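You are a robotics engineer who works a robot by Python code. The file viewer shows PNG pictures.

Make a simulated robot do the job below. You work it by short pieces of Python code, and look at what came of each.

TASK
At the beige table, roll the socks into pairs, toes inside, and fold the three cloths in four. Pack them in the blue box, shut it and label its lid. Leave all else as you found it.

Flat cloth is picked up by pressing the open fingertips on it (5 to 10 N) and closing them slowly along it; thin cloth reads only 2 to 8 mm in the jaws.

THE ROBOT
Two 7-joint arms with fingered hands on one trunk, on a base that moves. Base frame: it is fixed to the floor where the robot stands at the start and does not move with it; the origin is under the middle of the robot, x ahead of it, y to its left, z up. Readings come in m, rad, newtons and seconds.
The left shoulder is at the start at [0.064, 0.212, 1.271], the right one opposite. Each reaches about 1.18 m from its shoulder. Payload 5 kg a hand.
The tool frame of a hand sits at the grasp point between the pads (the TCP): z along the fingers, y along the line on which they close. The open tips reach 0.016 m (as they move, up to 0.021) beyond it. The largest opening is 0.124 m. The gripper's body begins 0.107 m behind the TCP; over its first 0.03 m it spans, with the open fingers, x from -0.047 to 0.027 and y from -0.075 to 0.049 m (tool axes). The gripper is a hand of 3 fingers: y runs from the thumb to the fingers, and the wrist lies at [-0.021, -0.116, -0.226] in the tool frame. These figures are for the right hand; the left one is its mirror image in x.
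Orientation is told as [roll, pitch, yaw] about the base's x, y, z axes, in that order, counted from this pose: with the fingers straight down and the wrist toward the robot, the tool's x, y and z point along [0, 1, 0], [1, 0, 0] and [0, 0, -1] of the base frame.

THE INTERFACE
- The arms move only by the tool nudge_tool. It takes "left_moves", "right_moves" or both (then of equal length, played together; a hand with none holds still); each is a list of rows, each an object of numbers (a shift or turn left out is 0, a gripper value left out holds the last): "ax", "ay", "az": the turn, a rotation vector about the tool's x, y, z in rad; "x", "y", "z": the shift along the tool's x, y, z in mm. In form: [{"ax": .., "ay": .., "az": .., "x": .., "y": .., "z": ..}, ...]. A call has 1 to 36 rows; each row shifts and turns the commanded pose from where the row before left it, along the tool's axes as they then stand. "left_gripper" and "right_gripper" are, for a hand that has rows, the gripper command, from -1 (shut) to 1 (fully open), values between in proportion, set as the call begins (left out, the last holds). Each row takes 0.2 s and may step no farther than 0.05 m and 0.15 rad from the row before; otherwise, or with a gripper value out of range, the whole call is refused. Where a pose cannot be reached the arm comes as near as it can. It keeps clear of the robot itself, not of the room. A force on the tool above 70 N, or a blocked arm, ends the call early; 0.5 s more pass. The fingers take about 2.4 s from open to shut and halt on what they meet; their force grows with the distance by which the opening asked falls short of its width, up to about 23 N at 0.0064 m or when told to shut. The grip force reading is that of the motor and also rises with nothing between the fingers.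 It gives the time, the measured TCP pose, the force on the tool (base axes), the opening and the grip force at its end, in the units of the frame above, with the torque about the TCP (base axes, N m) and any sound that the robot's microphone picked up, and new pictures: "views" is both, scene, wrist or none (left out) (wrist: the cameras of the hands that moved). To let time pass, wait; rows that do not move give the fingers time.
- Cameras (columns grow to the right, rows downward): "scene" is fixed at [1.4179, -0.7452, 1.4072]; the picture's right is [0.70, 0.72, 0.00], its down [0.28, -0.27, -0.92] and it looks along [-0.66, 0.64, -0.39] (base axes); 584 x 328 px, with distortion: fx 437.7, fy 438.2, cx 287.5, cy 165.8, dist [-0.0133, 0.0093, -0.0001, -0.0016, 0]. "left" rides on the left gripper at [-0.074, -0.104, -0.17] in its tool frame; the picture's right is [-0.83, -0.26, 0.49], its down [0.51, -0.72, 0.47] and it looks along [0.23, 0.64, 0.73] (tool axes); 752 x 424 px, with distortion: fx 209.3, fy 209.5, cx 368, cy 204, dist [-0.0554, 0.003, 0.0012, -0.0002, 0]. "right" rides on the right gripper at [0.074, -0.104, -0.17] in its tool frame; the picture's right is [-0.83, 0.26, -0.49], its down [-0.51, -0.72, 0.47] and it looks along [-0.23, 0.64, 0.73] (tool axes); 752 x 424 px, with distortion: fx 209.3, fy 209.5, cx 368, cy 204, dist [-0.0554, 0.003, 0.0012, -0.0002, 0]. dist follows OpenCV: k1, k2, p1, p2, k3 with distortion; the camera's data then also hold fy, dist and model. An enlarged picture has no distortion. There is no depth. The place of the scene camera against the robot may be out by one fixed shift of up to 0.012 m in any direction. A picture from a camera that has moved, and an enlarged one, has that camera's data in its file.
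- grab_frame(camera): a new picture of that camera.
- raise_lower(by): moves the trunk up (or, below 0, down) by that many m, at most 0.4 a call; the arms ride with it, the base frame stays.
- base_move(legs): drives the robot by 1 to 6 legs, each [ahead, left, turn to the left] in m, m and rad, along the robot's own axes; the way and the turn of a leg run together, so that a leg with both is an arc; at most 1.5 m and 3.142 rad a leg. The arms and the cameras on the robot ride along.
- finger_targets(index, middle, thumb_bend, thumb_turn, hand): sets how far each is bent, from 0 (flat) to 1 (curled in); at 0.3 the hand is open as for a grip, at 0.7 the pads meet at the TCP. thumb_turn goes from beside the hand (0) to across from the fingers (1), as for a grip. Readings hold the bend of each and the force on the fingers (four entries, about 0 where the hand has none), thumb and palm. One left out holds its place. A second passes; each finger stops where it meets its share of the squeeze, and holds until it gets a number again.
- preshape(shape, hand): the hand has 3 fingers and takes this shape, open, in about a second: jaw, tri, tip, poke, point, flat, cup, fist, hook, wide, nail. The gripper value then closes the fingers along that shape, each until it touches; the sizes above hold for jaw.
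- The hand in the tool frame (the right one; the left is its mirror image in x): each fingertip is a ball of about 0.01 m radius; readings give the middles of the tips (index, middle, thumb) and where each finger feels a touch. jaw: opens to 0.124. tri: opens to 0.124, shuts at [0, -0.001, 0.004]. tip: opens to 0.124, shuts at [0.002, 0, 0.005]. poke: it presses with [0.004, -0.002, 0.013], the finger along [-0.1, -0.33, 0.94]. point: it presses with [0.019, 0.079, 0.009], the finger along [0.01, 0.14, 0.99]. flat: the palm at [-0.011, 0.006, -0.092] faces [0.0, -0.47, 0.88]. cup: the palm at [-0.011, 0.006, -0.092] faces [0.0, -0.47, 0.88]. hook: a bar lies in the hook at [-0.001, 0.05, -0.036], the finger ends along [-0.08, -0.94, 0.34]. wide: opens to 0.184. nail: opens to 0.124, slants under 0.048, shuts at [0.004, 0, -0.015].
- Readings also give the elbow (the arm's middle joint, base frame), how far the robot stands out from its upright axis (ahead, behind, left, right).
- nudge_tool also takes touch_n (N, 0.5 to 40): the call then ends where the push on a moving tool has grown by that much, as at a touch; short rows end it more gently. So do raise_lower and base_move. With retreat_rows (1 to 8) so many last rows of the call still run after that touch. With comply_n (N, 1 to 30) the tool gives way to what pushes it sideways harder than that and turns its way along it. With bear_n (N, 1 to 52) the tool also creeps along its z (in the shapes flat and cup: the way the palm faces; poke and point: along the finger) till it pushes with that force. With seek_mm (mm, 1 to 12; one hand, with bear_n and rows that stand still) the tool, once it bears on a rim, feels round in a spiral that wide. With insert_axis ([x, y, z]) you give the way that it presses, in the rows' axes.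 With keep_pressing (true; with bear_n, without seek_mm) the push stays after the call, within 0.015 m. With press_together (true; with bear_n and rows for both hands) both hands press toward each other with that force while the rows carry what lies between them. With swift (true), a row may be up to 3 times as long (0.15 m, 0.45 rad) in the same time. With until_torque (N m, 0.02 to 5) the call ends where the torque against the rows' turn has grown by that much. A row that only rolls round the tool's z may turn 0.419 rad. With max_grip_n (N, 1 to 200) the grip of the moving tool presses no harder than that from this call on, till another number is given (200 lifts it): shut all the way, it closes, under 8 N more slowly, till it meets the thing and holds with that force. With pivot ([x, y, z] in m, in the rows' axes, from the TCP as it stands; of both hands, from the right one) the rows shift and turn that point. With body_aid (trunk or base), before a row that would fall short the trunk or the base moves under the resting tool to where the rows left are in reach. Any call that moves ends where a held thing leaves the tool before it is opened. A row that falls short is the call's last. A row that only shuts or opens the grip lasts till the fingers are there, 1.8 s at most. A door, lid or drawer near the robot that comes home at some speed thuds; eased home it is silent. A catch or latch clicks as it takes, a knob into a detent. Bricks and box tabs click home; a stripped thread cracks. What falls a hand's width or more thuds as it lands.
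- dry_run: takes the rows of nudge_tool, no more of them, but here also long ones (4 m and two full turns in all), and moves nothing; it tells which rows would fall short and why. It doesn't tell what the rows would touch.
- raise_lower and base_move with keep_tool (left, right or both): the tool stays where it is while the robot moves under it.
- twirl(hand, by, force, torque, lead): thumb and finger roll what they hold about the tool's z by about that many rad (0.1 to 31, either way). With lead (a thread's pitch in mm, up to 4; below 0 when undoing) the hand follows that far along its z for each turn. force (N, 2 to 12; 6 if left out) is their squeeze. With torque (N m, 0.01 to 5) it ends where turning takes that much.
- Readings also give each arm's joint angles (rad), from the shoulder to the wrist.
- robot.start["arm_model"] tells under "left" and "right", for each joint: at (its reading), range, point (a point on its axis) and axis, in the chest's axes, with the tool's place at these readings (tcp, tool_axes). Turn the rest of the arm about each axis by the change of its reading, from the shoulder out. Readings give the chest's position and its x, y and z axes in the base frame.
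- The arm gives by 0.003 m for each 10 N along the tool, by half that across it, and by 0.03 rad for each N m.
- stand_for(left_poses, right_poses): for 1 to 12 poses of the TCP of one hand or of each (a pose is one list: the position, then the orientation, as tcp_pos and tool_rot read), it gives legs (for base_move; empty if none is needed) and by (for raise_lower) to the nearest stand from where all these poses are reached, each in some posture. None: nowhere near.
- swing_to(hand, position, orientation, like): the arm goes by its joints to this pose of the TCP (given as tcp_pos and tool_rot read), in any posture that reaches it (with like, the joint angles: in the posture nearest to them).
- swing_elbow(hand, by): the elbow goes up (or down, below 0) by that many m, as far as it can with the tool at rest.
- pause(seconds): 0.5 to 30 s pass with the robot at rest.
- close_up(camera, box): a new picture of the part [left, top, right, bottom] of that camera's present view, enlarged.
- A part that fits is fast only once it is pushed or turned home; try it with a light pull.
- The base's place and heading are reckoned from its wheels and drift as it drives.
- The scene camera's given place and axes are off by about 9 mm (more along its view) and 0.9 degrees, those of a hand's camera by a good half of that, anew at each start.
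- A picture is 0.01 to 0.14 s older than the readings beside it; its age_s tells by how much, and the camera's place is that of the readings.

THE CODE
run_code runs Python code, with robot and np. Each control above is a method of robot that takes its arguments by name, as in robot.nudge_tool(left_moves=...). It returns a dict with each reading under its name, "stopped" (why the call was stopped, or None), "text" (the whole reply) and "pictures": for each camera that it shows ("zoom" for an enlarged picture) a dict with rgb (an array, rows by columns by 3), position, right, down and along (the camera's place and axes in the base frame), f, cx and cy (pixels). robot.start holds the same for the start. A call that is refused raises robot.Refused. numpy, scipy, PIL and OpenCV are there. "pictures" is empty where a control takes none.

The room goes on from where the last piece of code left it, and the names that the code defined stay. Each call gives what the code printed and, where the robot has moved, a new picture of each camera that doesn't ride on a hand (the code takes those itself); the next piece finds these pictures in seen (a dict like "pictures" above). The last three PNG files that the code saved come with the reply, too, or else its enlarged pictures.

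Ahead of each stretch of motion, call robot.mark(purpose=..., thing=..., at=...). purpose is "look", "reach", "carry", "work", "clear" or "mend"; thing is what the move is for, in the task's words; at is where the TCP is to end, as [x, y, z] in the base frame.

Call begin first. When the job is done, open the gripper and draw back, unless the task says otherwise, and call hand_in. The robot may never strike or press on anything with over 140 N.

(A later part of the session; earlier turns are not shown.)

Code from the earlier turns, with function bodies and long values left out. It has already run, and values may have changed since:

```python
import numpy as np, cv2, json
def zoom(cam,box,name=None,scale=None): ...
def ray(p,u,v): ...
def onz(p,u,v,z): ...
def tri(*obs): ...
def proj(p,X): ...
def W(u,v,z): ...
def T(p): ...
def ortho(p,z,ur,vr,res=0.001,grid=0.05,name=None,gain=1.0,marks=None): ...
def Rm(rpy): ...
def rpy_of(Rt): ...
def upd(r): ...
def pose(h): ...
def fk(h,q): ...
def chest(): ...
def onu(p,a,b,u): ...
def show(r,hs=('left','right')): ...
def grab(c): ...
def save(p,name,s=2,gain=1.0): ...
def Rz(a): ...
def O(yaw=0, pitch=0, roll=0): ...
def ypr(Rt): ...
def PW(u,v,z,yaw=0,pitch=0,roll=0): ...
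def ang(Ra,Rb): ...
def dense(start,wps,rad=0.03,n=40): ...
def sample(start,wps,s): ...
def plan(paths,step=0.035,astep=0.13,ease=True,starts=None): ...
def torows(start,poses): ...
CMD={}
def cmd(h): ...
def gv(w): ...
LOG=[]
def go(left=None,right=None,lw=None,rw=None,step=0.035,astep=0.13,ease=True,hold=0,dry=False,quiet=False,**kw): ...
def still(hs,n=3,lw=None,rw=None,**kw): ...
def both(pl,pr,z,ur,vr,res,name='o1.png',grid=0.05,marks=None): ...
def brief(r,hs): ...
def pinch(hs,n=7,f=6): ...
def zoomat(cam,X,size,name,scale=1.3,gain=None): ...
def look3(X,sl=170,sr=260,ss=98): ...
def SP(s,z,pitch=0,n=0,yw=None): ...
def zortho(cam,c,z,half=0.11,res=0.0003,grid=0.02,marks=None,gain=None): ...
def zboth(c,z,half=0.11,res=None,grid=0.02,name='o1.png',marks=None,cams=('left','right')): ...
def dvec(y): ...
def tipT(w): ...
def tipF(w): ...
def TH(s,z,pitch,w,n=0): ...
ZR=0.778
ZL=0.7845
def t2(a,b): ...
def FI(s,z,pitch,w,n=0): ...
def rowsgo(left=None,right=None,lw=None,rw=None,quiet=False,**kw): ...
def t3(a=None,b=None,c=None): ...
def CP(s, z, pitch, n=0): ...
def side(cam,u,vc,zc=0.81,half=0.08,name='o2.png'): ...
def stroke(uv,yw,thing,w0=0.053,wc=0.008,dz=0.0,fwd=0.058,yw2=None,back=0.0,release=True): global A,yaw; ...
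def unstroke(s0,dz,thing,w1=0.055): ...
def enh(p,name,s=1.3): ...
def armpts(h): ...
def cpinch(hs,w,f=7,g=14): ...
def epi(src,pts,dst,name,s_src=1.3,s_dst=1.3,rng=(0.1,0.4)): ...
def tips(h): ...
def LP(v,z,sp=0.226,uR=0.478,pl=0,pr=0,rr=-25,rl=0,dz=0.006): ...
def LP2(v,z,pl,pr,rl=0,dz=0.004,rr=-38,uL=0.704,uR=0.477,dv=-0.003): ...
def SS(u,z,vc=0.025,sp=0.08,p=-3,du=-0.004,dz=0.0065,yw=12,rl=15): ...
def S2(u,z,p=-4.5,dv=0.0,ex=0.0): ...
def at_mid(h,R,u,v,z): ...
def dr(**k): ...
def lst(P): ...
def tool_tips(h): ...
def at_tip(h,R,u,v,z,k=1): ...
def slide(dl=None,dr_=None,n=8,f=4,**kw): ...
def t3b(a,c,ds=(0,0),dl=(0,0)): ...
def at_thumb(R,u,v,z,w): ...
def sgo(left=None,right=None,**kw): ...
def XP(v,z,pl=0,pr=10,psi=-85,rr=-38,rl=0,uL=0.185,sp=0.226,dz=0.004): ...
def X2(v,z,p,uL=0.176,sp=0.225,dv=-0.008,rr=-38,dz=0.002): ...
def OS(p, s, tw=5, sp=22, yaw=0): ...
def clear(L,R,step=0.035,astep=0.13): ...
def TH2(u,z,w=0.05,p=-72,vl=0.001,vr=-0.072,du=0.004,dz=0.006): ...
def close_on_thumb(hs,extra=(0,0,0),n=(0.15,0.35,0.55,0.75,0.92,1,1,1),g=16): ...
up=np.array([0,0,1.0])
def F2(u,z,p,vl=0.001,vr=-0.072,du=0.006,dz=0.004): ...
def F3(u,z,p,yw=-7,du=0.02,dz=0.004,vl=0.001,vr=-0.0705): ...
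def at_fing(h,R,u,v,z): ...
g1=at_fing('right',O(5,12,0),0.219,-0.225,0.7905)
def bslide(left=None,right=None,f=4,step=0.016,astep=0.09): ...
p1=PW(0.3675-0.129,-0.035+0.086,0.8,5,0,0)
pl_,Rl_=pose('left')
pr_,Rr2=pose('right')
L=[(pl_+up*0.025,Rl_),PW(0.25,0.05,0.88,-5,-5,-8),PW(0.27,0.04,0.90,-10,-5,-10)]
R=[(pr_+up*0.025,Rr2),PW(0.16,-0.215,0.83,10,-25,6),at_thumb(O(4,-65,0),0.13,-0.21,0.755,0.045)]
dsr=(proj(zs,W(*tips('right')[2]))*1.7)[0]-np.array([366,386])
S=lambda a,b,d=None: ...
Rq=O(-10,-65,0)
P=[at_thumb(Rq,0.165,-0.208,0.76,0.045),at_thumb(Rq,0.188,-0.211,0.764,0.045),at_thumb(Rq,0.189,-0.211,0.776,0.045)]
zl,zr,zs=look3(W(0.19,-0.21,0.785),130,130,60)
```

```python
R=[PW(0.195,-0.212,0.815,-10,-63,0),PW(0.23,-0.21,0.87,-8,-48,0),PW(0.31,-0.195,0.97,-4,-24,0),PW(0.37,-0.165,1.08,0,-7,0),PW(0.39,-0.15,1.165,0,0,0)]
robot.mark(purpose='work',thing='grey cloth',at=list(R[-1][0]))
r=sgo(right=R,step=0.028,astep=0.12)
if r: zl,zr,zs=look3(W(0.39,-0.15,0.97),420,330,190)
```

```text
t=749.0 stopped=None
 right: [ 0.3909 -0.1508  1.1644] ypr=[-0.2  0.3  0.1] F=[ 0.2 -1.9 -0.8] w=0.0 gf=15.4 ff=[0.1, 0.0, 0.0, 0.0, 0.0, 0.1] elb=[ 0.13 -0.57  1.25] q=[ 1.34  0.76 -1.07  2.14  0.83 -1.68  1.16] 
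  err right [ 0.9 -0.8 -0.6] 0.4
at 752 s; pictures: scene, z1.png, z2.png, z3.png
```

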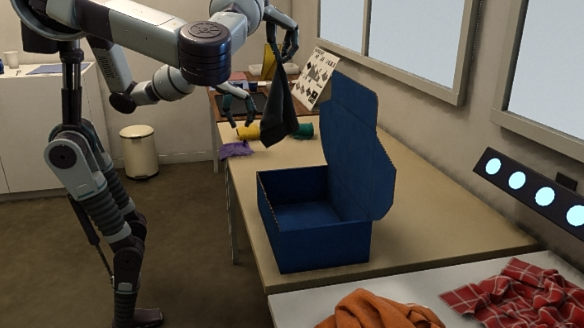

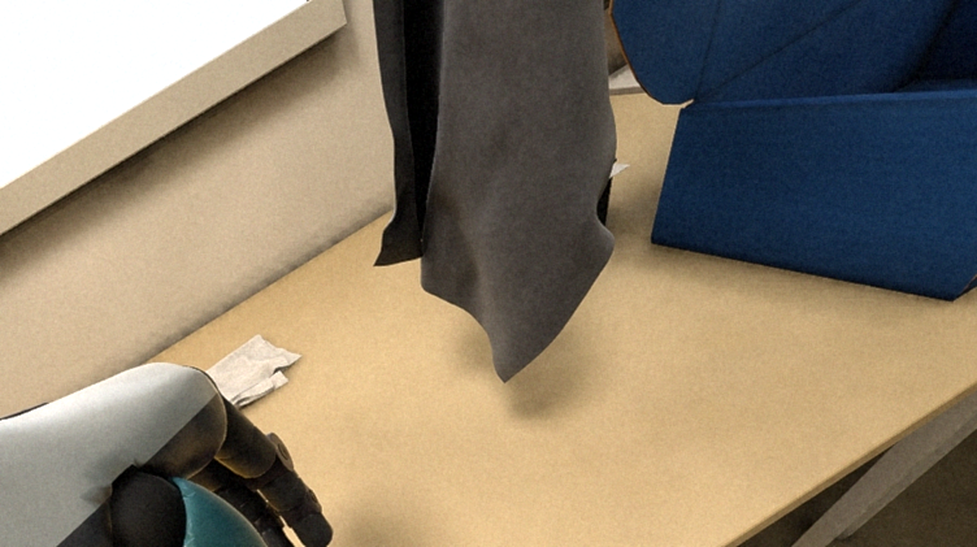

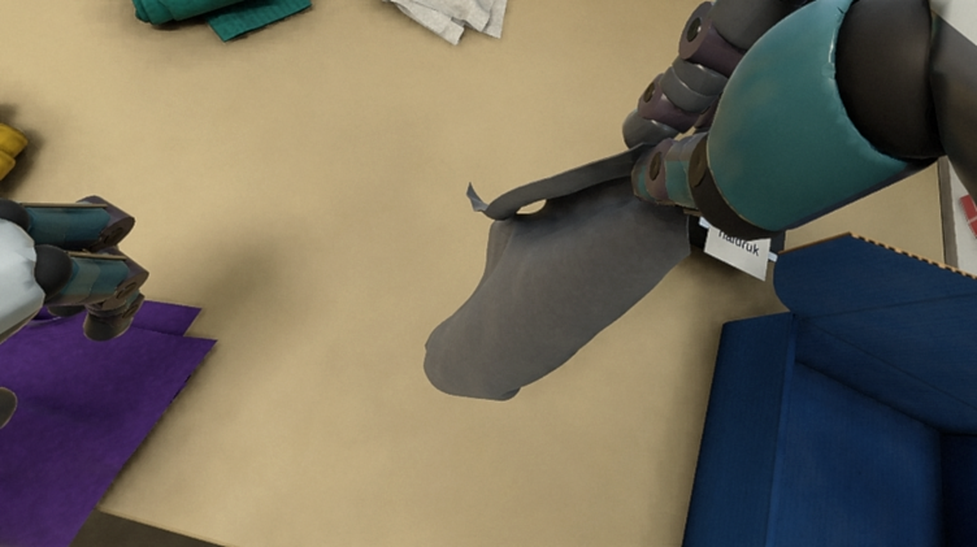

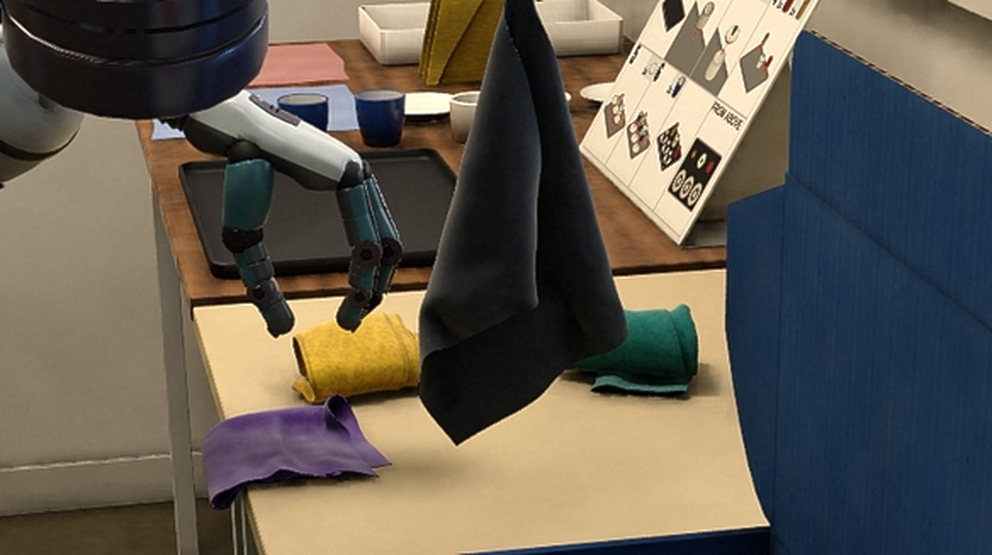

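```python
B,e=t2((373,266),(470,182)); print(B,e,np.linalg.norm(W(*B)-pose('right')[0]))
print(t2((385,232),(475,210)),t2((422,258),(497,218)))
def YP(v,z,pl=0,pr=5,psi=-85,rr=42,rl=0,uR=0.19,sp=0.224,dz=0.005): return PW(uR+sp,v,z+dz,-90,pl,rl),PW(uR,v,z,psi,pr,rr)
for psi,rr,pr in [(-85,42,5),(-85,55,5),(-75,42,15),(-85,30,15)]:
    P=[(PW(0.40,0.03,0.94,-7,0,-45),pose('right')),(PW(B[0],B[1]-0.012,B[2]+0.012,-5,0,-75),pose('right')),(PW(0.44,-0.06,1.0,-45,0,-40),PW(0.29,-0.17,1.13,-40,0,rr/2))]+[YP(-0.22,1.06,0,pr,psi,rr),YP(-0.22,1.0,0,pr,psi,rr),YP(-0.025,0.90,0,pr,psi,rr),YP(-0.15,0.81,30,30,psi,rr)]
    print(psi,rr,pr,dr(left=[p[0] for p in P],right=[p[1] for p in P]))
zl=zoomat('left',W(*B),110,'z1.png',gain=2.0); zr=zoomat('right',W(*B),90,'z2.png',gain=1.8)
```

```text
[ 0.4271 -0.107   0.9404] [0.0007, 0.0007] 0.23113737532076645
(array([ 0.4053, -0.1139,  0.9647]), [0.0021, 0.0021]) (array([ 0.4146, -0.1373,  0.9325]), [0.002, 0.002])
-85 42 5 38 rows: right hand would fall short: row 10, 11, 12, 13, 14, 15, 16, 17, 18 (row 10: joint 4, 6 at its end (1 is at the shoulder); short by 0.034 m and 0.209 rad; another posture of the arm reaches the last pose; with body_aid the robot looks for a place from which the rows are in reach)
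-85 55 5 38 rows: right hand would fall short: row 9, 10, 11, 12, 13, 14, 15, 16 (row 9: joint 4 at its end (1 is at the shoulder); short by 0.018 m and 0.122 rad; another posture of the arm reaches the last pose; with body_aid the robot looks for a place from which the rows are in reach)
-75 42 15 38 rows: right hand would fall short: row 10, 11, 12, 13, 14, 15, 16 (row 10: joint 4, 6 at its end (1 is at the shoulder); short by 0.034 m and 0.209 rad; another posture of the arm reaches the last pose; with body_aid the robot looks for a place from which the rows are in reach)
-85 30 15 38 rows: right hand would fall short: row 10, 11, 12, 13, 14, 15, 16, 17, 18 (row 10: joint 4, 6 at its end (1 is at the shoulder); short by 0.006 m and 0.035 rad; another posture of the arm reaches the last pose; with body_aid the robot looks for a place from which the rows are in reach)
at 753 s; pictures: scene, z1.png, z2.png
```

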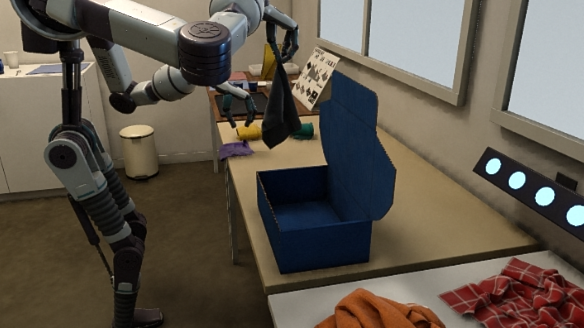

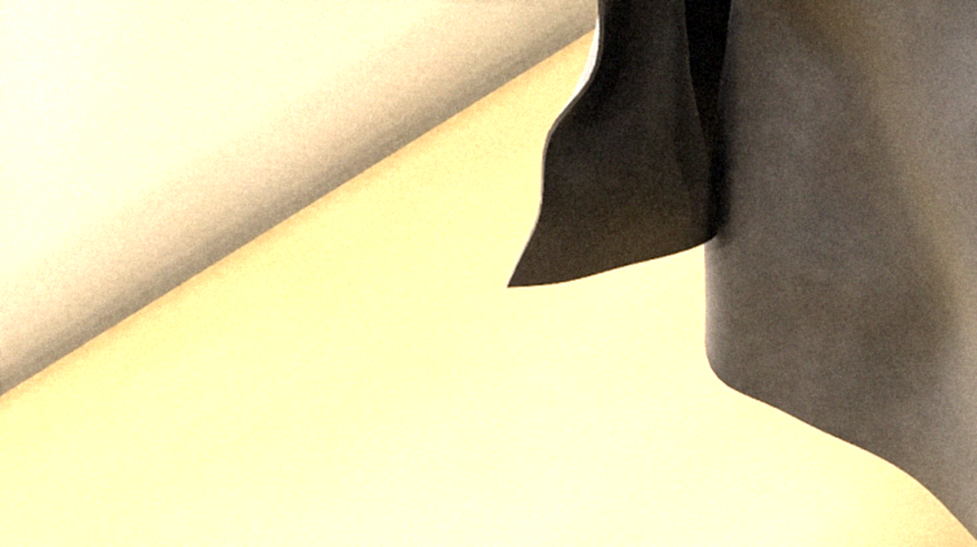

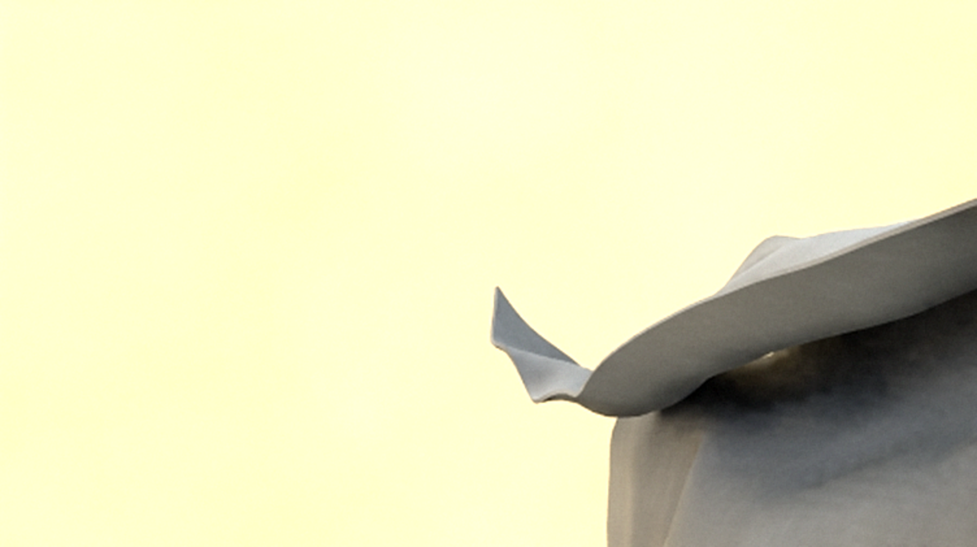

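```python
for back in (0.06,0.10,0.14):
  for psi,rr,pr in [(-85,45,5),(-80,50,12)]:
    sh=lambda p:(p[0]+W(back,0,0)-W(0,0,0),p[1])
    P=[(PW(0.40,0.03,0.94,-7,0,-45),pose('right')),(PW(B[0],B[1]-0.012,B[2]+0.012,-5,0,-75),pose('right'))]+[(sh(a),sh(b)) for a,b in [(PW(0.40,-0.12,1.0,-45,0,-40),PW(0.26,-0.19,1.11,-40,0,rr/2)),YP(-0.22,1.05,0,pr,psi,rr),YP(-0.22,1.0,0,pr,psi,rr),YP(-0.025,0.90,0,pr,psi,rr),YP(-0.15,0.81,30,30,psi,rr)]]
    print(back,psi,rr,pr,dr(left=[p[0] for p in P],right=[p[1] for p in P])[:200])
```

```text
0.06 -85 45 5 38 rows: right hand would fall short: row 12, 13, 14, 15, 16, 17, 18 (row 12: joint 4, 6, 7 at its end (1 is at the shoulder); short by 0.018 m and 0.157 rad; another posture of the arm reaches the la
0.06 -80 50 12 38 rows: right hand would fall short: row 11, 12, 13 (row 11: joint 4 at its end (1 is at the shoulder); short by 0.021 m and 0.192 rad; another posture of the arm reaches the last pose; with body_aid
0.1 -85 45 5 38 rows: every row is in reach
0.1 -80 50 12 38 rows: every row is in reach
0.14 -85 45 5 38 rows: every row is in reach
0.14 -80 50 12 38 rows: every row is in reach
at 753 s; pictures: scene
```

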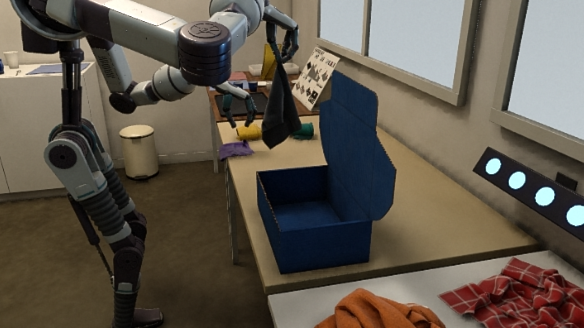

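```python
epi(zl,[(507,287),(540,215),(548,135),(595,60),(600,275),(700,245)],zr,'z1.png',rng=(0.24,0.40))
print(t2((507,287),(497,287)),t2((540,215),(493,345)),t2((548,135),(535,402)))
```

```text
(array([ 0.424 , -0.1076,  0.9397]), [0.0013, 0.0013]) (array([ 0.4108, -0.1102,  0.953 ]), [0.001, 0.001]) (array([ 0.4038, -0.1157,  0.9648]), [0.0033, 0.0033])
at 753 s; pictures: z1.png
```

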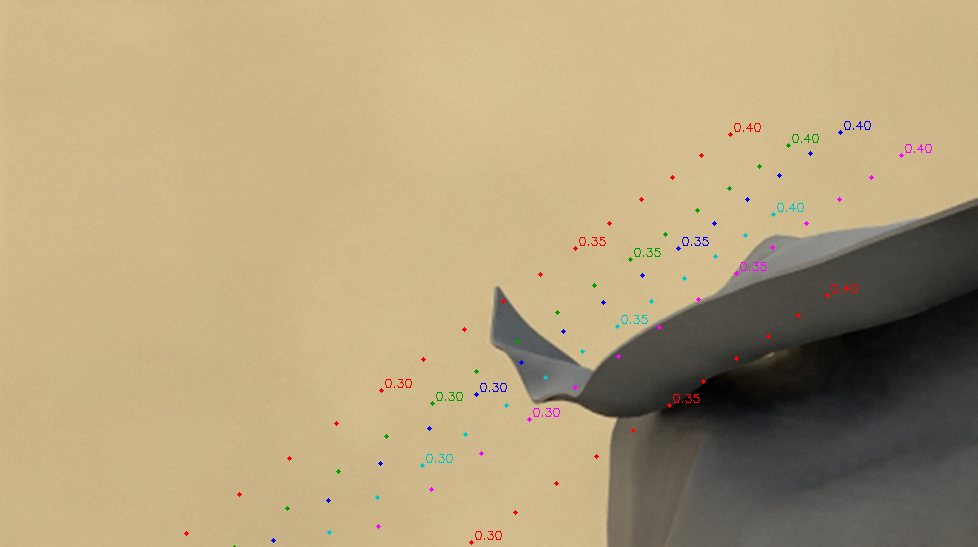

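```python
Rc=O(-25,-35,-78)
C=W(0.411,-0.120,0.949)
tcp=C-Rc@np.array([-0.003,0,0.004]); pre=tcp-Rc[:,2]*0.045
print(T(Rc[:,1]),T(Rc[:,2]),T(tcp),T(pre))
robot.mark(purpose='reach',thing='grey cloth',at=list(tcp))
r=sgo(left=[PW(0.37,0.0,0.94,-18,-18,-42),(pre-Rc[:,2]*0.03,O(-24,-32,-72)),(pre,Rc)],lw=0.026)
if r:
    zl=zoomat('left',C,130,'z1.png',gain=2.0); zr=zoomat('right',W(0.42,-0.095,0.95),110,'z2.png',gain=1.8)
    print(proj(zl,W(0.424,-0.1076,0.9425))*1.3,tips('left'))
    for t in tips('left'): print(proj(zr,W(*t))*1.3)
```

```text
[ 0.7424 -0.3462  0.5736] [-0.3053 -0.9369 -0.1703] [ 0.414  -0.1164  0.9473] [ 0.4277 -0.0742  0.9549]
t=756.2 stopped=None
 left: [ 0.427  -0.0752  0.956 ] ypr=[-25.  -35.2 -78.1] F=[ 2.  -1.8 -0.5] w=0.0281 gf=0.0 ff=[0.1, 0.0, 0.1, 0.1, 0.1, 0.0] elb=[-0.01  0.24  0.95] q=[ 0.54  0.18 -0.27  1.22  2.08 -1.2  -0.71] 
  err left [-0.7 -0.9  1.1] 0.2
[[374.4726 272.547 ]] [[ 0.4363 -0.0872  0.9753]
 [ 0.4514 -0.0879  0.9556]
 [ 0.4078 -0.0707  0.9419]]
[[535.0059 150.2797]]
[[551.3369 122.5422]]
[[356.9782 284.5705]]
at 757 s; pictures: scene, z1.png, z2.png
```

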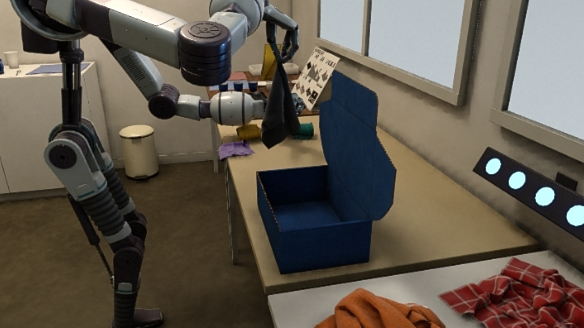

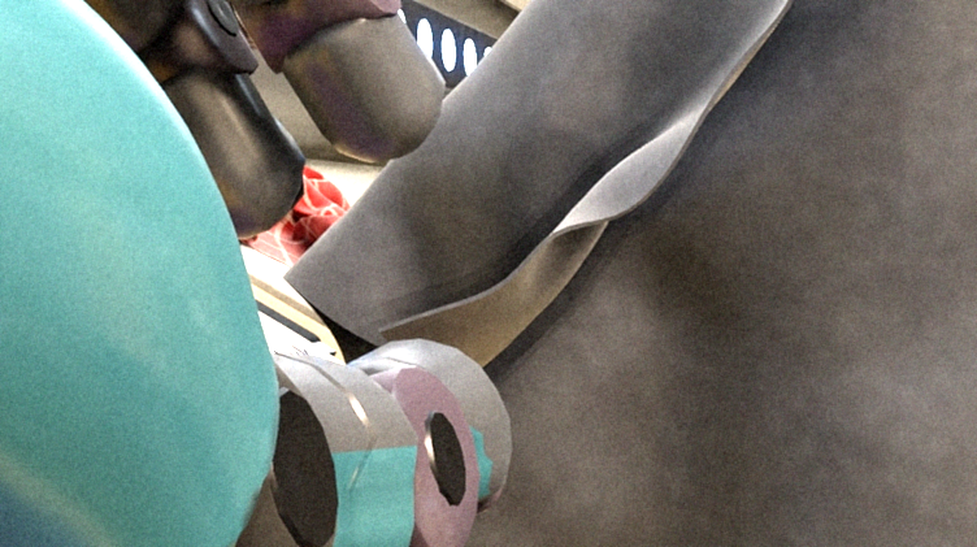

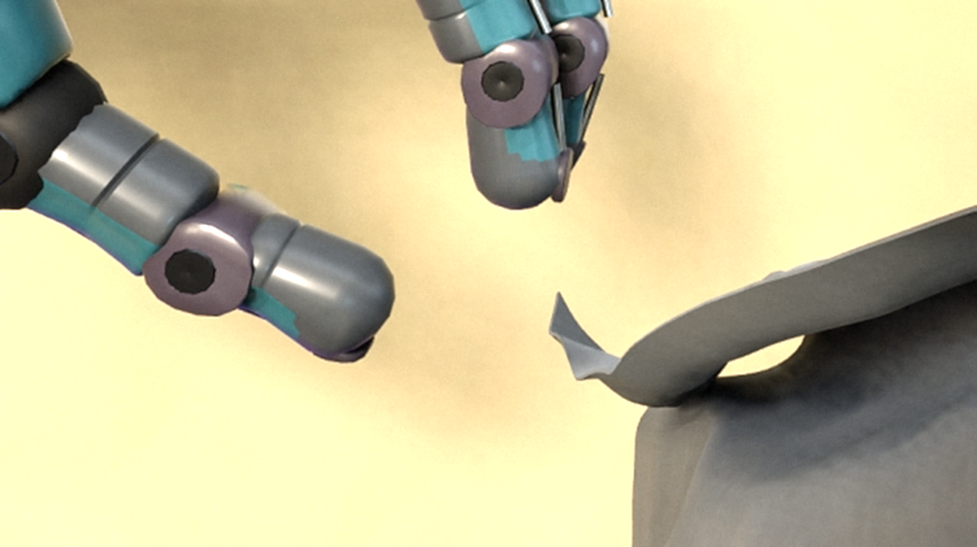

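```python
p,Rr=pose('left')
for a,b in [((383,332),(558,292)),((500,288),(550,333)),((556,230),(578,378))]:
    X,e=t2(a,(b[0]+15,b[1]-10)); print(X,e,Rr.T@(W(*X)-p))
o,d=ray(zl,383/1.3,332/1.3); d/=np.linalg.norm(d); X,e=t2((383,332),(573,282)); Xl=o+d*((W(*X)-o)@d); print('on left ray',Rr.T@(Xl-p))
```

```text
[ 0.4244 -0.1104  0.9361] [0.0049, 0.0049] [ 0.0161 -0.0013  0.0372]
[ 0.411  -0.1116  0.9505] [0.0049, 0.0049] [-0.0033 -0.0025  0.04  ]
[ 0.4053 -0.1195  0.9606] [0.0017, 0.0017] [-0.0144  0.0019  0.0474]
on left ray [ 0.0147 -0.0052  0.0397]
at 757 s; pictures: none, as the robot has not moved
```

```python
r=go(left=[(p+Rr@np.array([0.006,0.001,0.025]),Rc),(p+Rr@np.array([0.007,0.001,0.047]),Rc)],step=0.012)
zl=zoomat('left',pose('left')[0],120,'z1.png',gain=2.0); zr=zoomat('right',W(0.415,-0.115,0.95),90,'z2.png',gain=1.8)
```

```text
t=758.4 stopped=None
 left: [ 0.418  -0.1195  0.9419] ypr=[-25.  -35.1 -78.1] F=[ 1.8 -1.8 -0.5] w=0.0281 gf=0.1 ff=[0.0, 0.0, 0.1, 0.0, 0.0, 0.0] elb=[-0.02  0.22  0.94] q=[ 0.53  0.14 -0.31  1.22  2.06 -1.15 -0.74] 
  err left [ 0.4  0.4 -1.2] 0.2
at 759 s; pictures: scene, z1.png, z2.png
```

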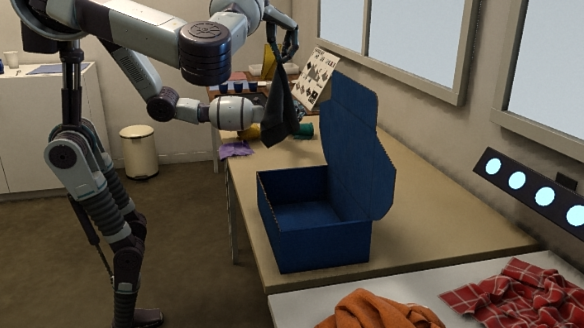

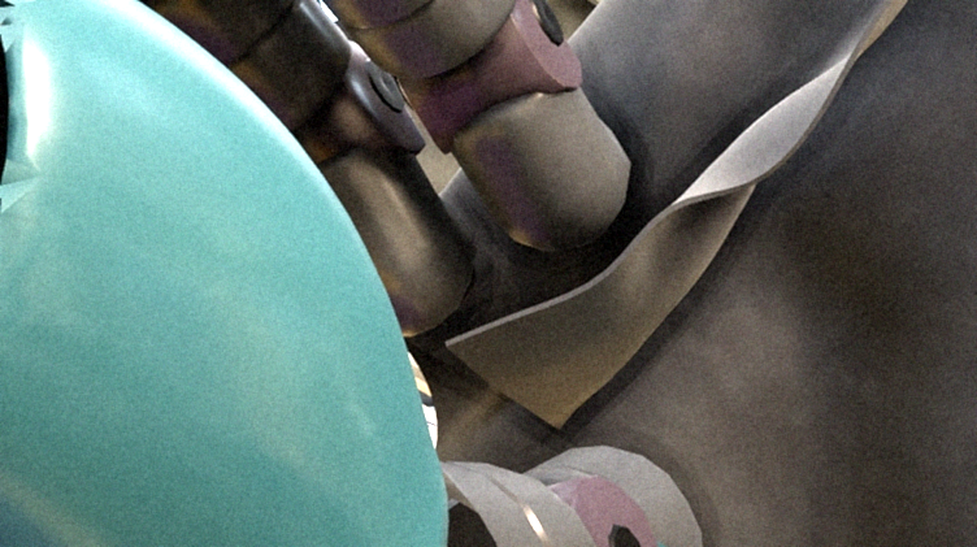

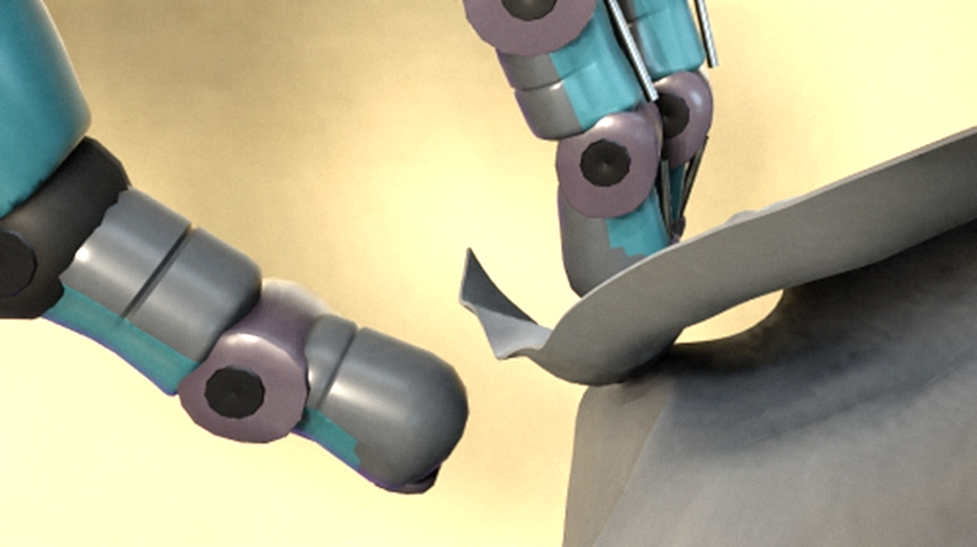

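```python
p,Rr=pose('left')
P=[(p+Rr@np.array([0,-0.001*k,0.003]),Rc) for k in (0,1,2,2,2,2)]
r=rowsgo(left=P,lw=0.0,max_grip_n=16)
zl=zoomat('left',pose('left')[0],120,'z1.png',gain=2.0); zr=zoomat('right',W(0.415,-0.115,0.95),90,'z2.png',gain=1.8)
```

```text
t=760.8 stopped=None
 left: [ 0.4152 -0.1215  0.9402] ypr=[-25.  -35.1 -78. ] F=[ 2.  -2.1 -0.4] w=0.0 gf=0.1 ff=[0.0, 0.1, 0.0, 0.0, 0.0, 0.1] elb=[-0.02  0.22  0.94] q=[ 0.52  0.14 -0.31  1.22  2.06 -1.15 -0.74]
at 763 s; pictures: scene, z1.png, z2.png
```

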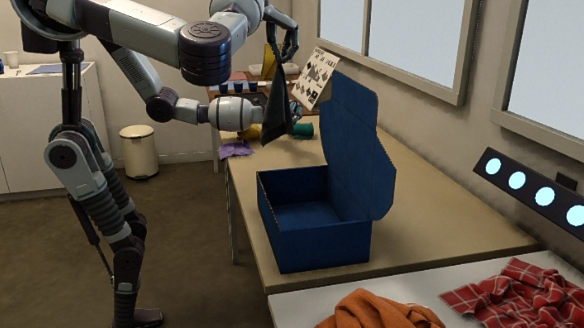

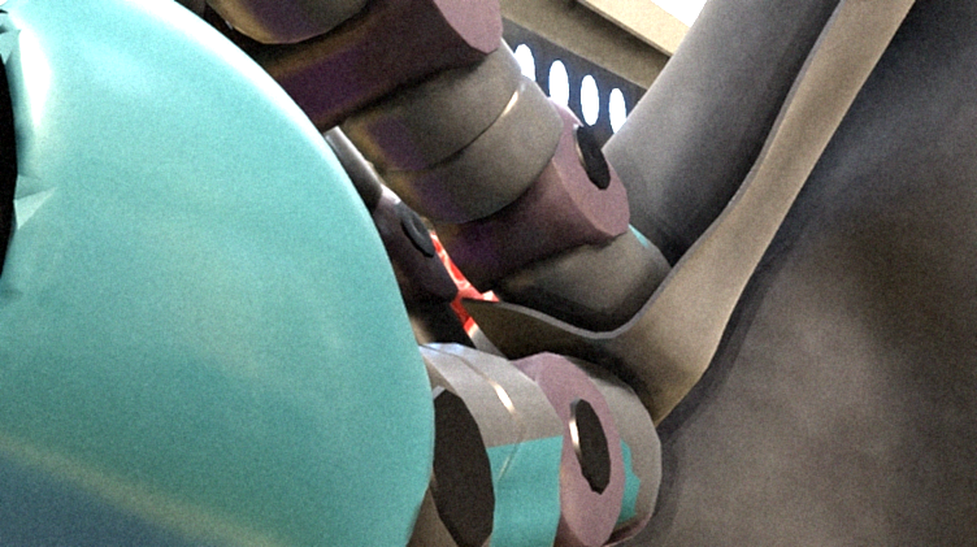

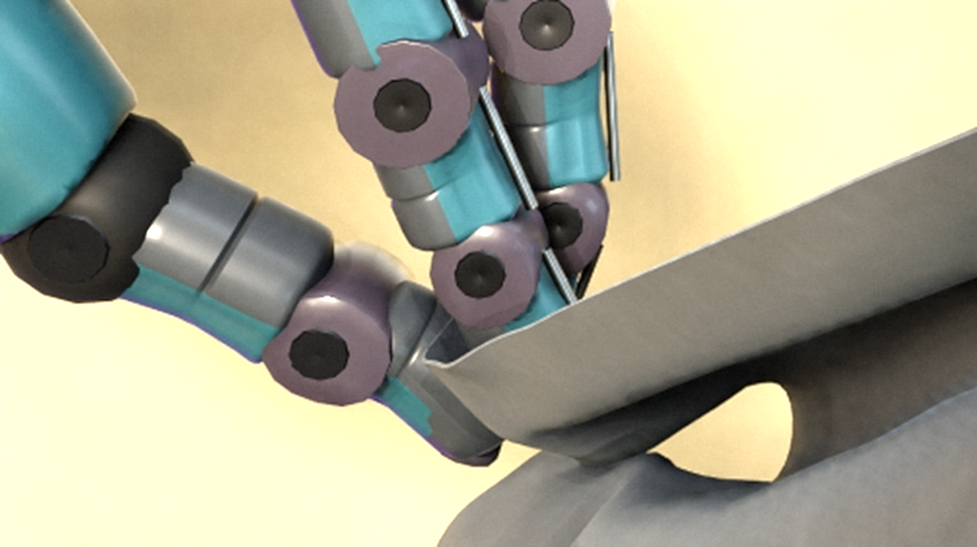

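```python
print(T(pose('left')[0]),T(pose('right')[0]))
print(LOG[-1])
zl,zr,zs=look3(W(0.415,-0.1215,0.94),220,260,130)
```

```text
[ 0.4152 -0.1215  0.9402] [ 0.3909 -0.1507  1.1648]
t: 760.8
left_tcp_pos: [0.3154, 0.2961, 0.9402]
left_tool_rot: [-1.361, -0.613, 0.602]
left_contact_force: [2.8, 0.7, -0.4]
left_mean force: [2.66, 0.65, -0.39]
left_ft_torque: [-0.03, -0.16, -0.38]
left_gripper_width: 0.0
left_gripper_force: 0.1
left_shape: jaw
left_bend: [0.7, 0.71, 0.69, 1.0]
left_finger forces: [0.0, 0.1, 0.0, 0.0, 0.0, 0.1]
left_fingertips: [[-0.0084, 0.0044, 0.0053], [0.0156, 0.0039, 0.0049], [-0.0004, -0.0135, 0.0035]]
left_joint angles: [0.525, 0.141, -0.311, 1.22, 2.056, -1.147, -0.742]
left_elbow: [-0.201, 0.096, 0.942]
right_tcp_pos: [0.3282, 0.2603, 1.1648]
right_tool_rot: [0.002, 0.003, 1.035]
right_contact_force: [1.5, -1.0, -0.1]
right_mean force: [1.46, -0.77, -0.31]
right_ft_torque: [0.16, 0.23, 0.17]
right_gripper_width: 0.0
right_gripper_force: 15.9
right_shape: jaw
right_bend: [0.69, 0.71, 0.7, 1.0]
right_finger forces: [0.1, 0.1, 0.1, 0.0, 0.0, 0.0]
right_fingertips: [[0.0101, 0.0035, 0.0048], [-0.0164, 0.0028, 0.0037], [-0.0009, -0.0103, 0.004]]
right_joint angles: [1.335, 0.763, -1.072, 2.14, 0.833, -1.677, 1.155]
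right_elbow: [0.551, -0.1781, 1.2499]
left joints allow a turn about the tool's z of: [1.222, -3.665]
trunk travel left (down, up): [-0.556, 0.008]
robot x, y, heading: [-0.0779, -0.2284, 1.046]
stands out: [0.74, 0.26, 0.35, 0.61]
chest position: [-0.0829, -0.2332, 1.3755]
chest axes: [[0.4973, 0.8543, -0.1511], [-0.8643, 0.503, 0.0], [0.076, 0.1305, 0.9885]]
at 768 s; pictures: z1.png, z2.png, z3.png
```

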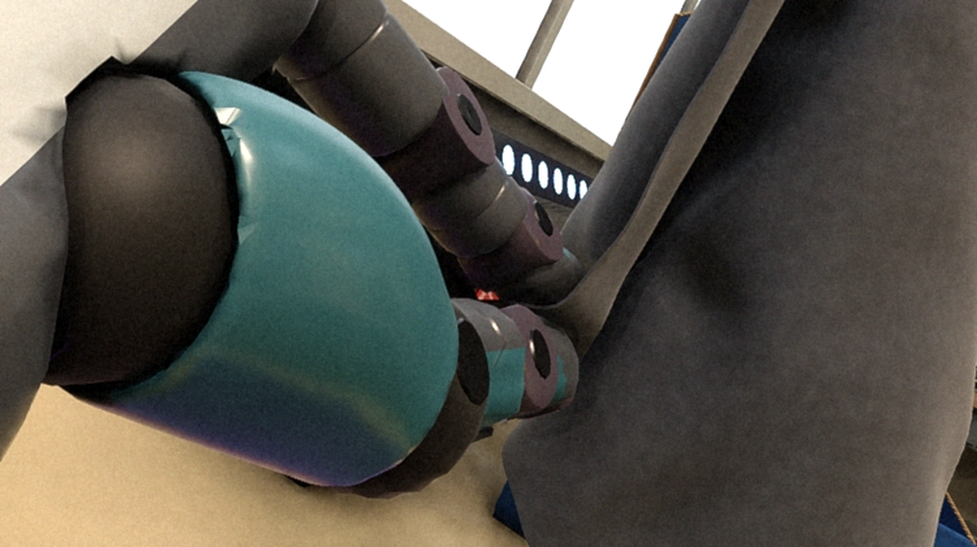

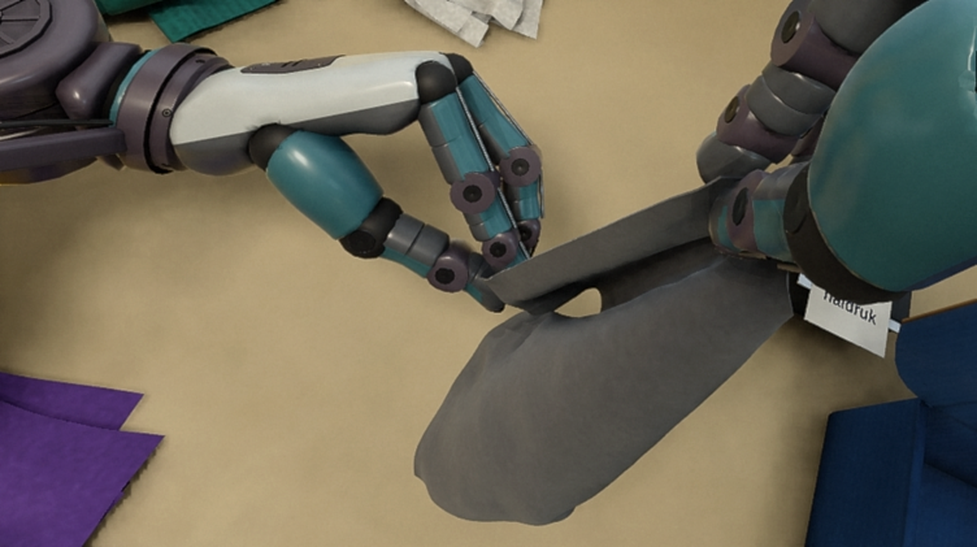

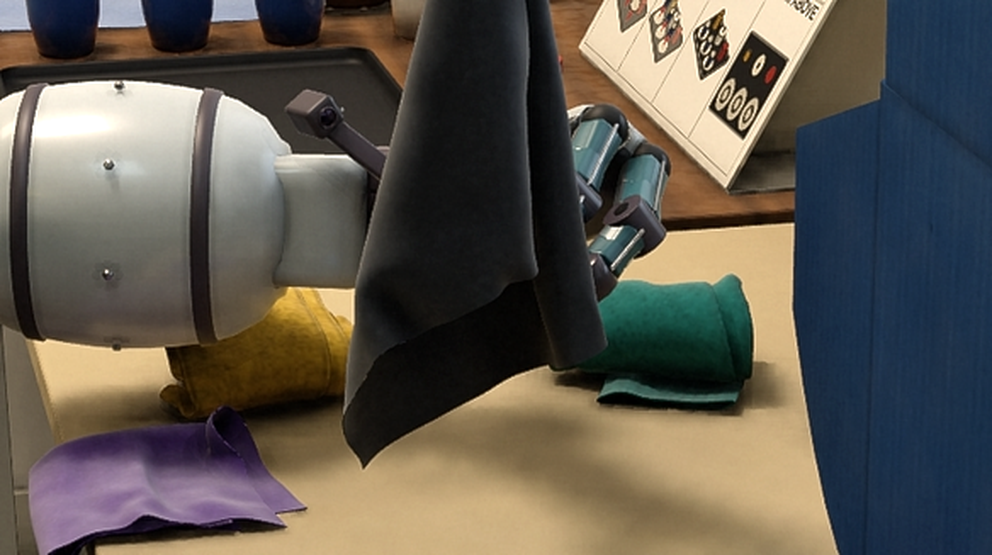

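```python
r=upd(robot.pause(seconds=0.5)); brief(r,['left','right'])
L,R=YP(-0.17,1.06,uR=0.31,sp=0.218)
Lp=[PW(0.47,-0.11,0.965,-33,-18,-60),PW(0.52,-0.12,1.0,-48,0,-38),L]
Rp=[PW(0.388,-0.17,1.14,-18,0,10),PW(0.375,-0.19,1.11,-42,2,22),R]
print(dr(left=Lp,right=Rp)); print(clear(Lp,Rp))
pl,st=plan({'left':Lp,'right':Rp})
print([round(np.linalg.norm(a[0]-b[0]),3) for a,b in zip(pl['left'],pl['right'])])
print(np.linalg.norm(pose('left')[0]-pose('right')[0]))
```

```text
t=770.6 stopped=None
 left: [ 0.4152 -0.1215  0.9403] ypr=[-25.  -35.1 -78. ] F=[ 1.8 -1.8 -0.6] w=0.0 gf=15.7 ff=[0.1, 0.0, 0.1, 0.0, 0.0, 0.0] elb=[-0.02  0.22  0.94] q=[ 0.52  0.14 -0.31  1.22  2.06 -1.15 -0.74]
 right: [ 0.3909 -0.1507  1.1648] ypr=[-0.2  0.2  0.1] F=[ 0.2 -1.9 -0.7] w=0.0 gf=16.5 ff=[0.1, 0.0, 0.1, 0.1, 0.1, 0.1] elb=[ 0.13 -0.57  1.25] q=[ 1.34  0.76 -1.07  2.14  0.83 -1.68  1.16] 
16 rows: right hand would fall short: row 14, 15, 16 (row 14: joint 6, 7 at its end (1 is at the shoulder); short by 0.005 m and 0.052 rad; another posture of the arm reaches the last pose; with body_aid the robot looks for a place from which the rows are in reach)
[np.float64(0.214), np.float64(0.208), np.float64(0.205), np.float64(0.2), np.float64(0.196), np.float64(0.193), np.float64(0.193), np.float64(0.194), np.float64(0.191), np.float64(0.19), np.float64(0.19), np.float64(0.193), np.float64(0.198), np.float64(0.205), np.float64(0.21), np.float64(0.211)]
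[np.float64(0.222), np.float64(0.212), np.float64(0.205), np.float64(0.2), np.float64(0.196), np.float64(0.193), np.float64(0.193), np.float64(0.194), np.float64(0.191), np.float64(0.19), np.float64(0.19), np.float64(0.193), np.float64(0.198), np.float64(0.205), np.float64(0.213), np.float64(0.218)]
0.22769657441428498
at 771 s; pictures: scene
```

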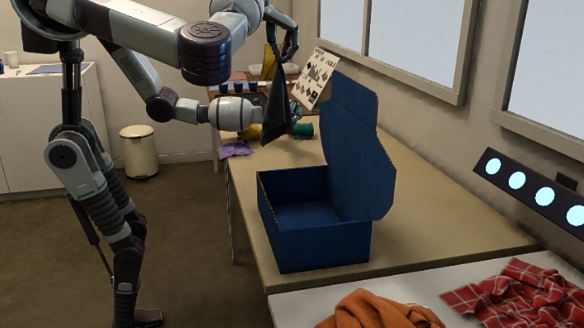

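```python
for z,v,psi,rr,pr in [(1.03,-0.17,-85,42,5),(1.03,-0.17,-78,42,5),(1.04,-0.175,-75,42,5),(1.06,-0.175,-75,42,5),(1.06,-0.175,-70,40,5),(1.04,-0.175,-80,35,12),(1.04,-0.175,-80,42,15),(1.04,-0.175,-80,42,-5)]:
    L,R=YP(v,z,uR=0.31,sp=0.218,psi=psi,rr=rr,pr=pr)
    Lp=[PW(0.47,-0.11,0.965,-33,-18,-60),PW(0.52,-0.12,1.0,-48,0,-38),L]
    Rp=[PW(0.388,-0.17,1.14,-18,0,10),PW(0.375,-0.19,1.11,-42,2,22),R]
    print(z,v,psi,rr,pr,dr(left=Lp,right=Rp)[:170])
```

```text
1.03 -0.17 -85 42 5 16 rows: right hand would fall short: row 14, 15, 16 (row 14: joint 6, 7 at its end (1 is at the shoulder); short by 0.004 m and 0.035 rad; another posture of the arm rea
1.03 -0.17 -78 42 5 16 rows: every row is in reach
1.04 -0.175 -75 42 5 16 rows: every row is in reach
1.06 -0.175 -75 42 5 16 rows: every row is in reach
1.06 -0.175 -70 40 5 16 rows: every row is in reach
1.04 -0.175 -80 35 12 16 rows: every row is in reach
1.04 -0.175 -80 42 15 16 rows: every row is in reach
1.04 -0.175 -80 42 -5 16 rows: every row is in reach
at 776 s; pictures: scene
```

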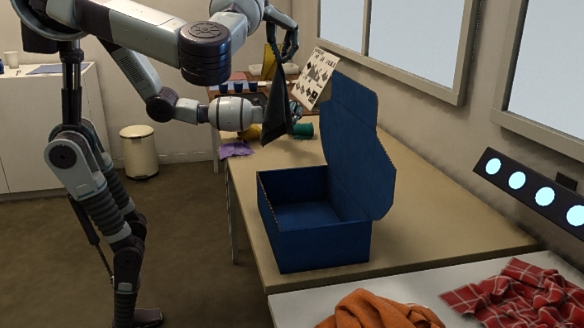

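```python
def layseq(du=0.12,dv=0.05,psi=-80,rr=42,uR=0.19):
    k=dict(uR=uR+du,psi=psi,rr=rr)
    return [YP(-0.225+dv,1.04,**k),YP(-0.225+dv,0.995,**k),YP(-0.155+dv,0.99,**k),YP(-0.025+dv,0.90,**k),YP(-0.08+dv,0.885,pl=15,pr=15,**k),YP(-0.16+dv,0.815,pl=30,pr=30,**k)]
for psi,rr in [(-78,42),(-80,40),(-85,42)]:
    L,R=YP(-0.175,1.04,uR=0.31,sp=0.218,psi=-78)
    Lp=[PW(0.47,-0.11,0.965,-33,-18,-60),PW(0.52,-0.12,1.0,-48,0,-38),L]
    Rp=[PW(0.388,-0.17,1.14,-18,0,10),PW(0.375,-0.19,1.11,-42,2,22),R]
    sq=layseq(psi=psi,rr=rr)
    print(psi,rr,dr(left=Lp+[s[0] for s in sq],right=Rp+[s[1] for s in sq]))
    print(min(clear(Lp+[s[0] for s in sq],Rp+[s[1] for s in sq])))
```

```text
-78 42 29 rows: every row is in reach
0.19
-80 40 29 rows: every row is in reach
0.19
-85 42 30 rows: every row is in reach
0.19
at 779 s; pictures: scene
```

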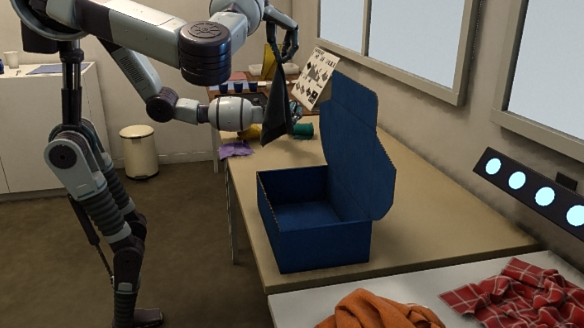

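```python
L,R=YP(-0.175,1.04,uR=0.31,sp=0.218,psi=-78)
Lp=[PW(0.47,-0.11,0.965,-33,-18,-60),PW(0.52,-0.12,1.0,-48,0,-38),L]
Rp=[PW(0.388,-0.17,1.14,-18,0,10),PW(0.375,-0.19,1.11,-42,2,22),R]
robot.mark(purpose='work',thing='grey cloth',at=list(R[0]))
sgo(left=Lp,right=Rp)
zl,zr,zs=look3(W(0.42,-0.175,0.95),420,420,170)
```

```text
t=783.9 stopped=None
 left: [ 0.5295 -0.1762  1.0443] ypr=[-89.9   0.3   0. ] F=[ 0.6  0.1 -0.1] w=0.0 gf=15.9 ff=[0.1, 0.0, 0.1, 0.1, 0.0, 0.0] elb=[0.21 0.21 1.18] q=[ 1.26  0.16 -0.94  1.14  1.38 -1.38 -0.81]
 right: [ 0.3104 -0.1754  1.0403] ypr=[-78.    4.9  41.8] F=[ 0.8 -4.7  0.1] w=0.0 gf=16.0 ff=[0.1, 0.0, 0.0, 0.1, 0.1, 0.0] elb=[-0.1  -0.36  0.92] q=[ 0.34  0.26 -0.57  2.37 -0.52 -1.97  1.94] 
  err left [ 1.5 -1.2 -0.7] 0.3
  err right [ 0.4 -0.4  0.3] 0.3
at 787 s; pictures: scene, z1.png, z2.png, z3.png
```

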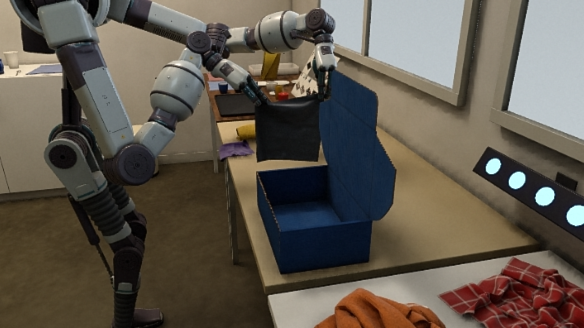

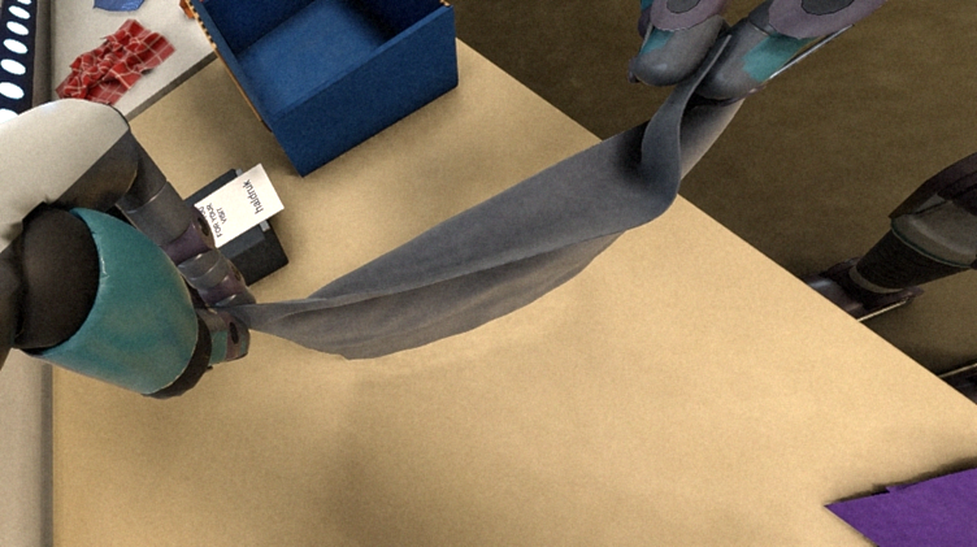

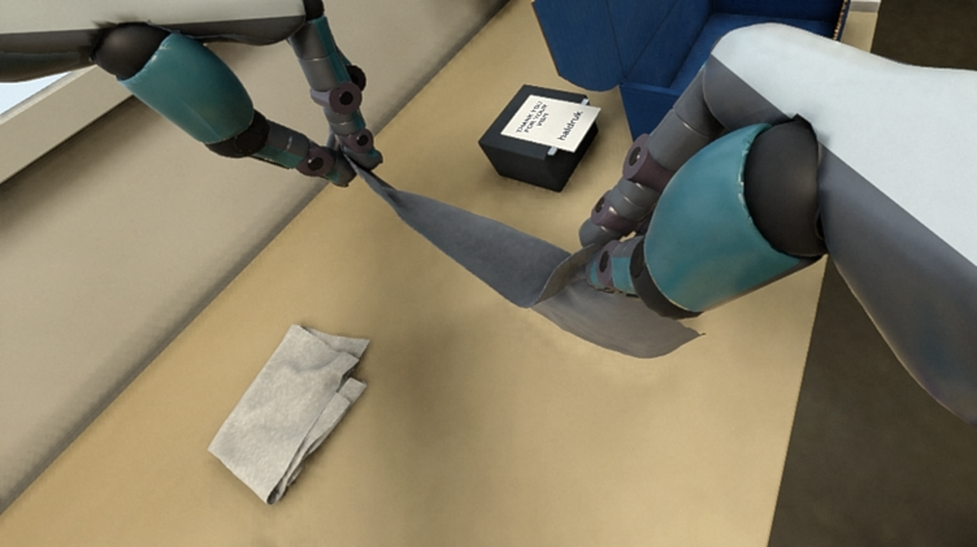

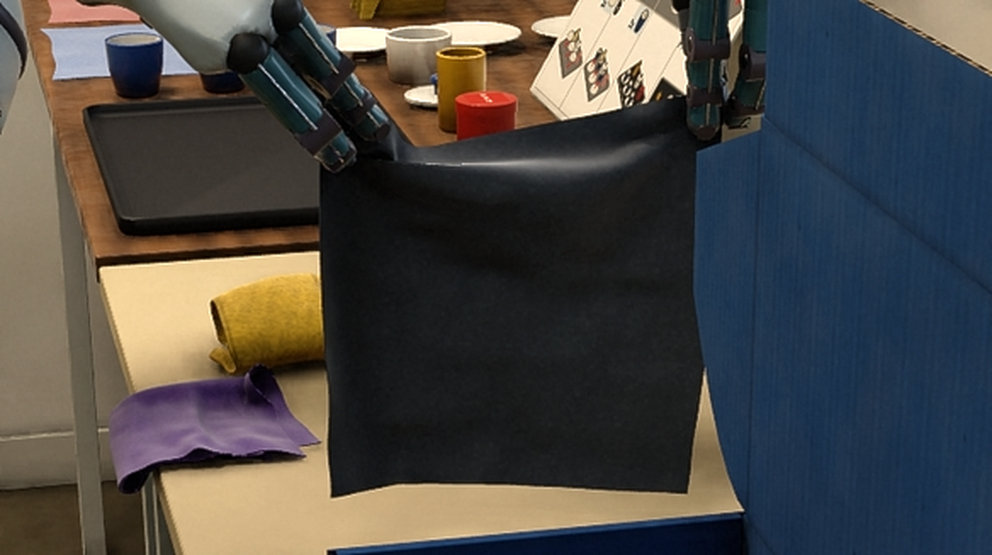

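```python
robot.mark(purpose='carry',thing='grey cloth',at=list(W(0.19,-0.225,1.04)))
r=upd(robot.base_move(legs=[[-0.122,-0.05,0]])); CMD.clear(); brief(r,['left','right'])
print(r['robot x, y, heading'] if 'robot x, y, heading' in r else [k for k in r.keys()])
zl,zr,zs=look3(W(0.30,-0.225,0.92),420,420,170)
```

```text
t=789.4 stopped=None
 left: [ 0.4067 -0.2263  1.0436] ypr=[-89.8   0.3  -0.1] F=[ 0.5  0.2 -0.4] w=0.0 gf=15.8 ff=[0.1, 0.1, 0.0, 0.0, 0.1, 0.1] elb=[0.09 0.16 1.18] q=[ 1.26  0.16 -0.94  1.14  1.38 -1.38 -0.81]
 right: [ 0.1876 -0.2264  1.0395] ypr=[-78.1   4.9  41.7] F=[ 1.1 -4.2 -0.1] w=0.0 gf=15.7 ff=[0.1, 0.0, 0.0, 0.0, 0.0, 0.0] elb=[-0.23 -0.41  0.92] q=[ 0.34  0.26 -0.57  2.37 -0.52 -1.97  1.94] 
[-0.103, -0.3584, 1.042]
at 793 s; pictures: scene, z1.png, z2.png, z3.png
```

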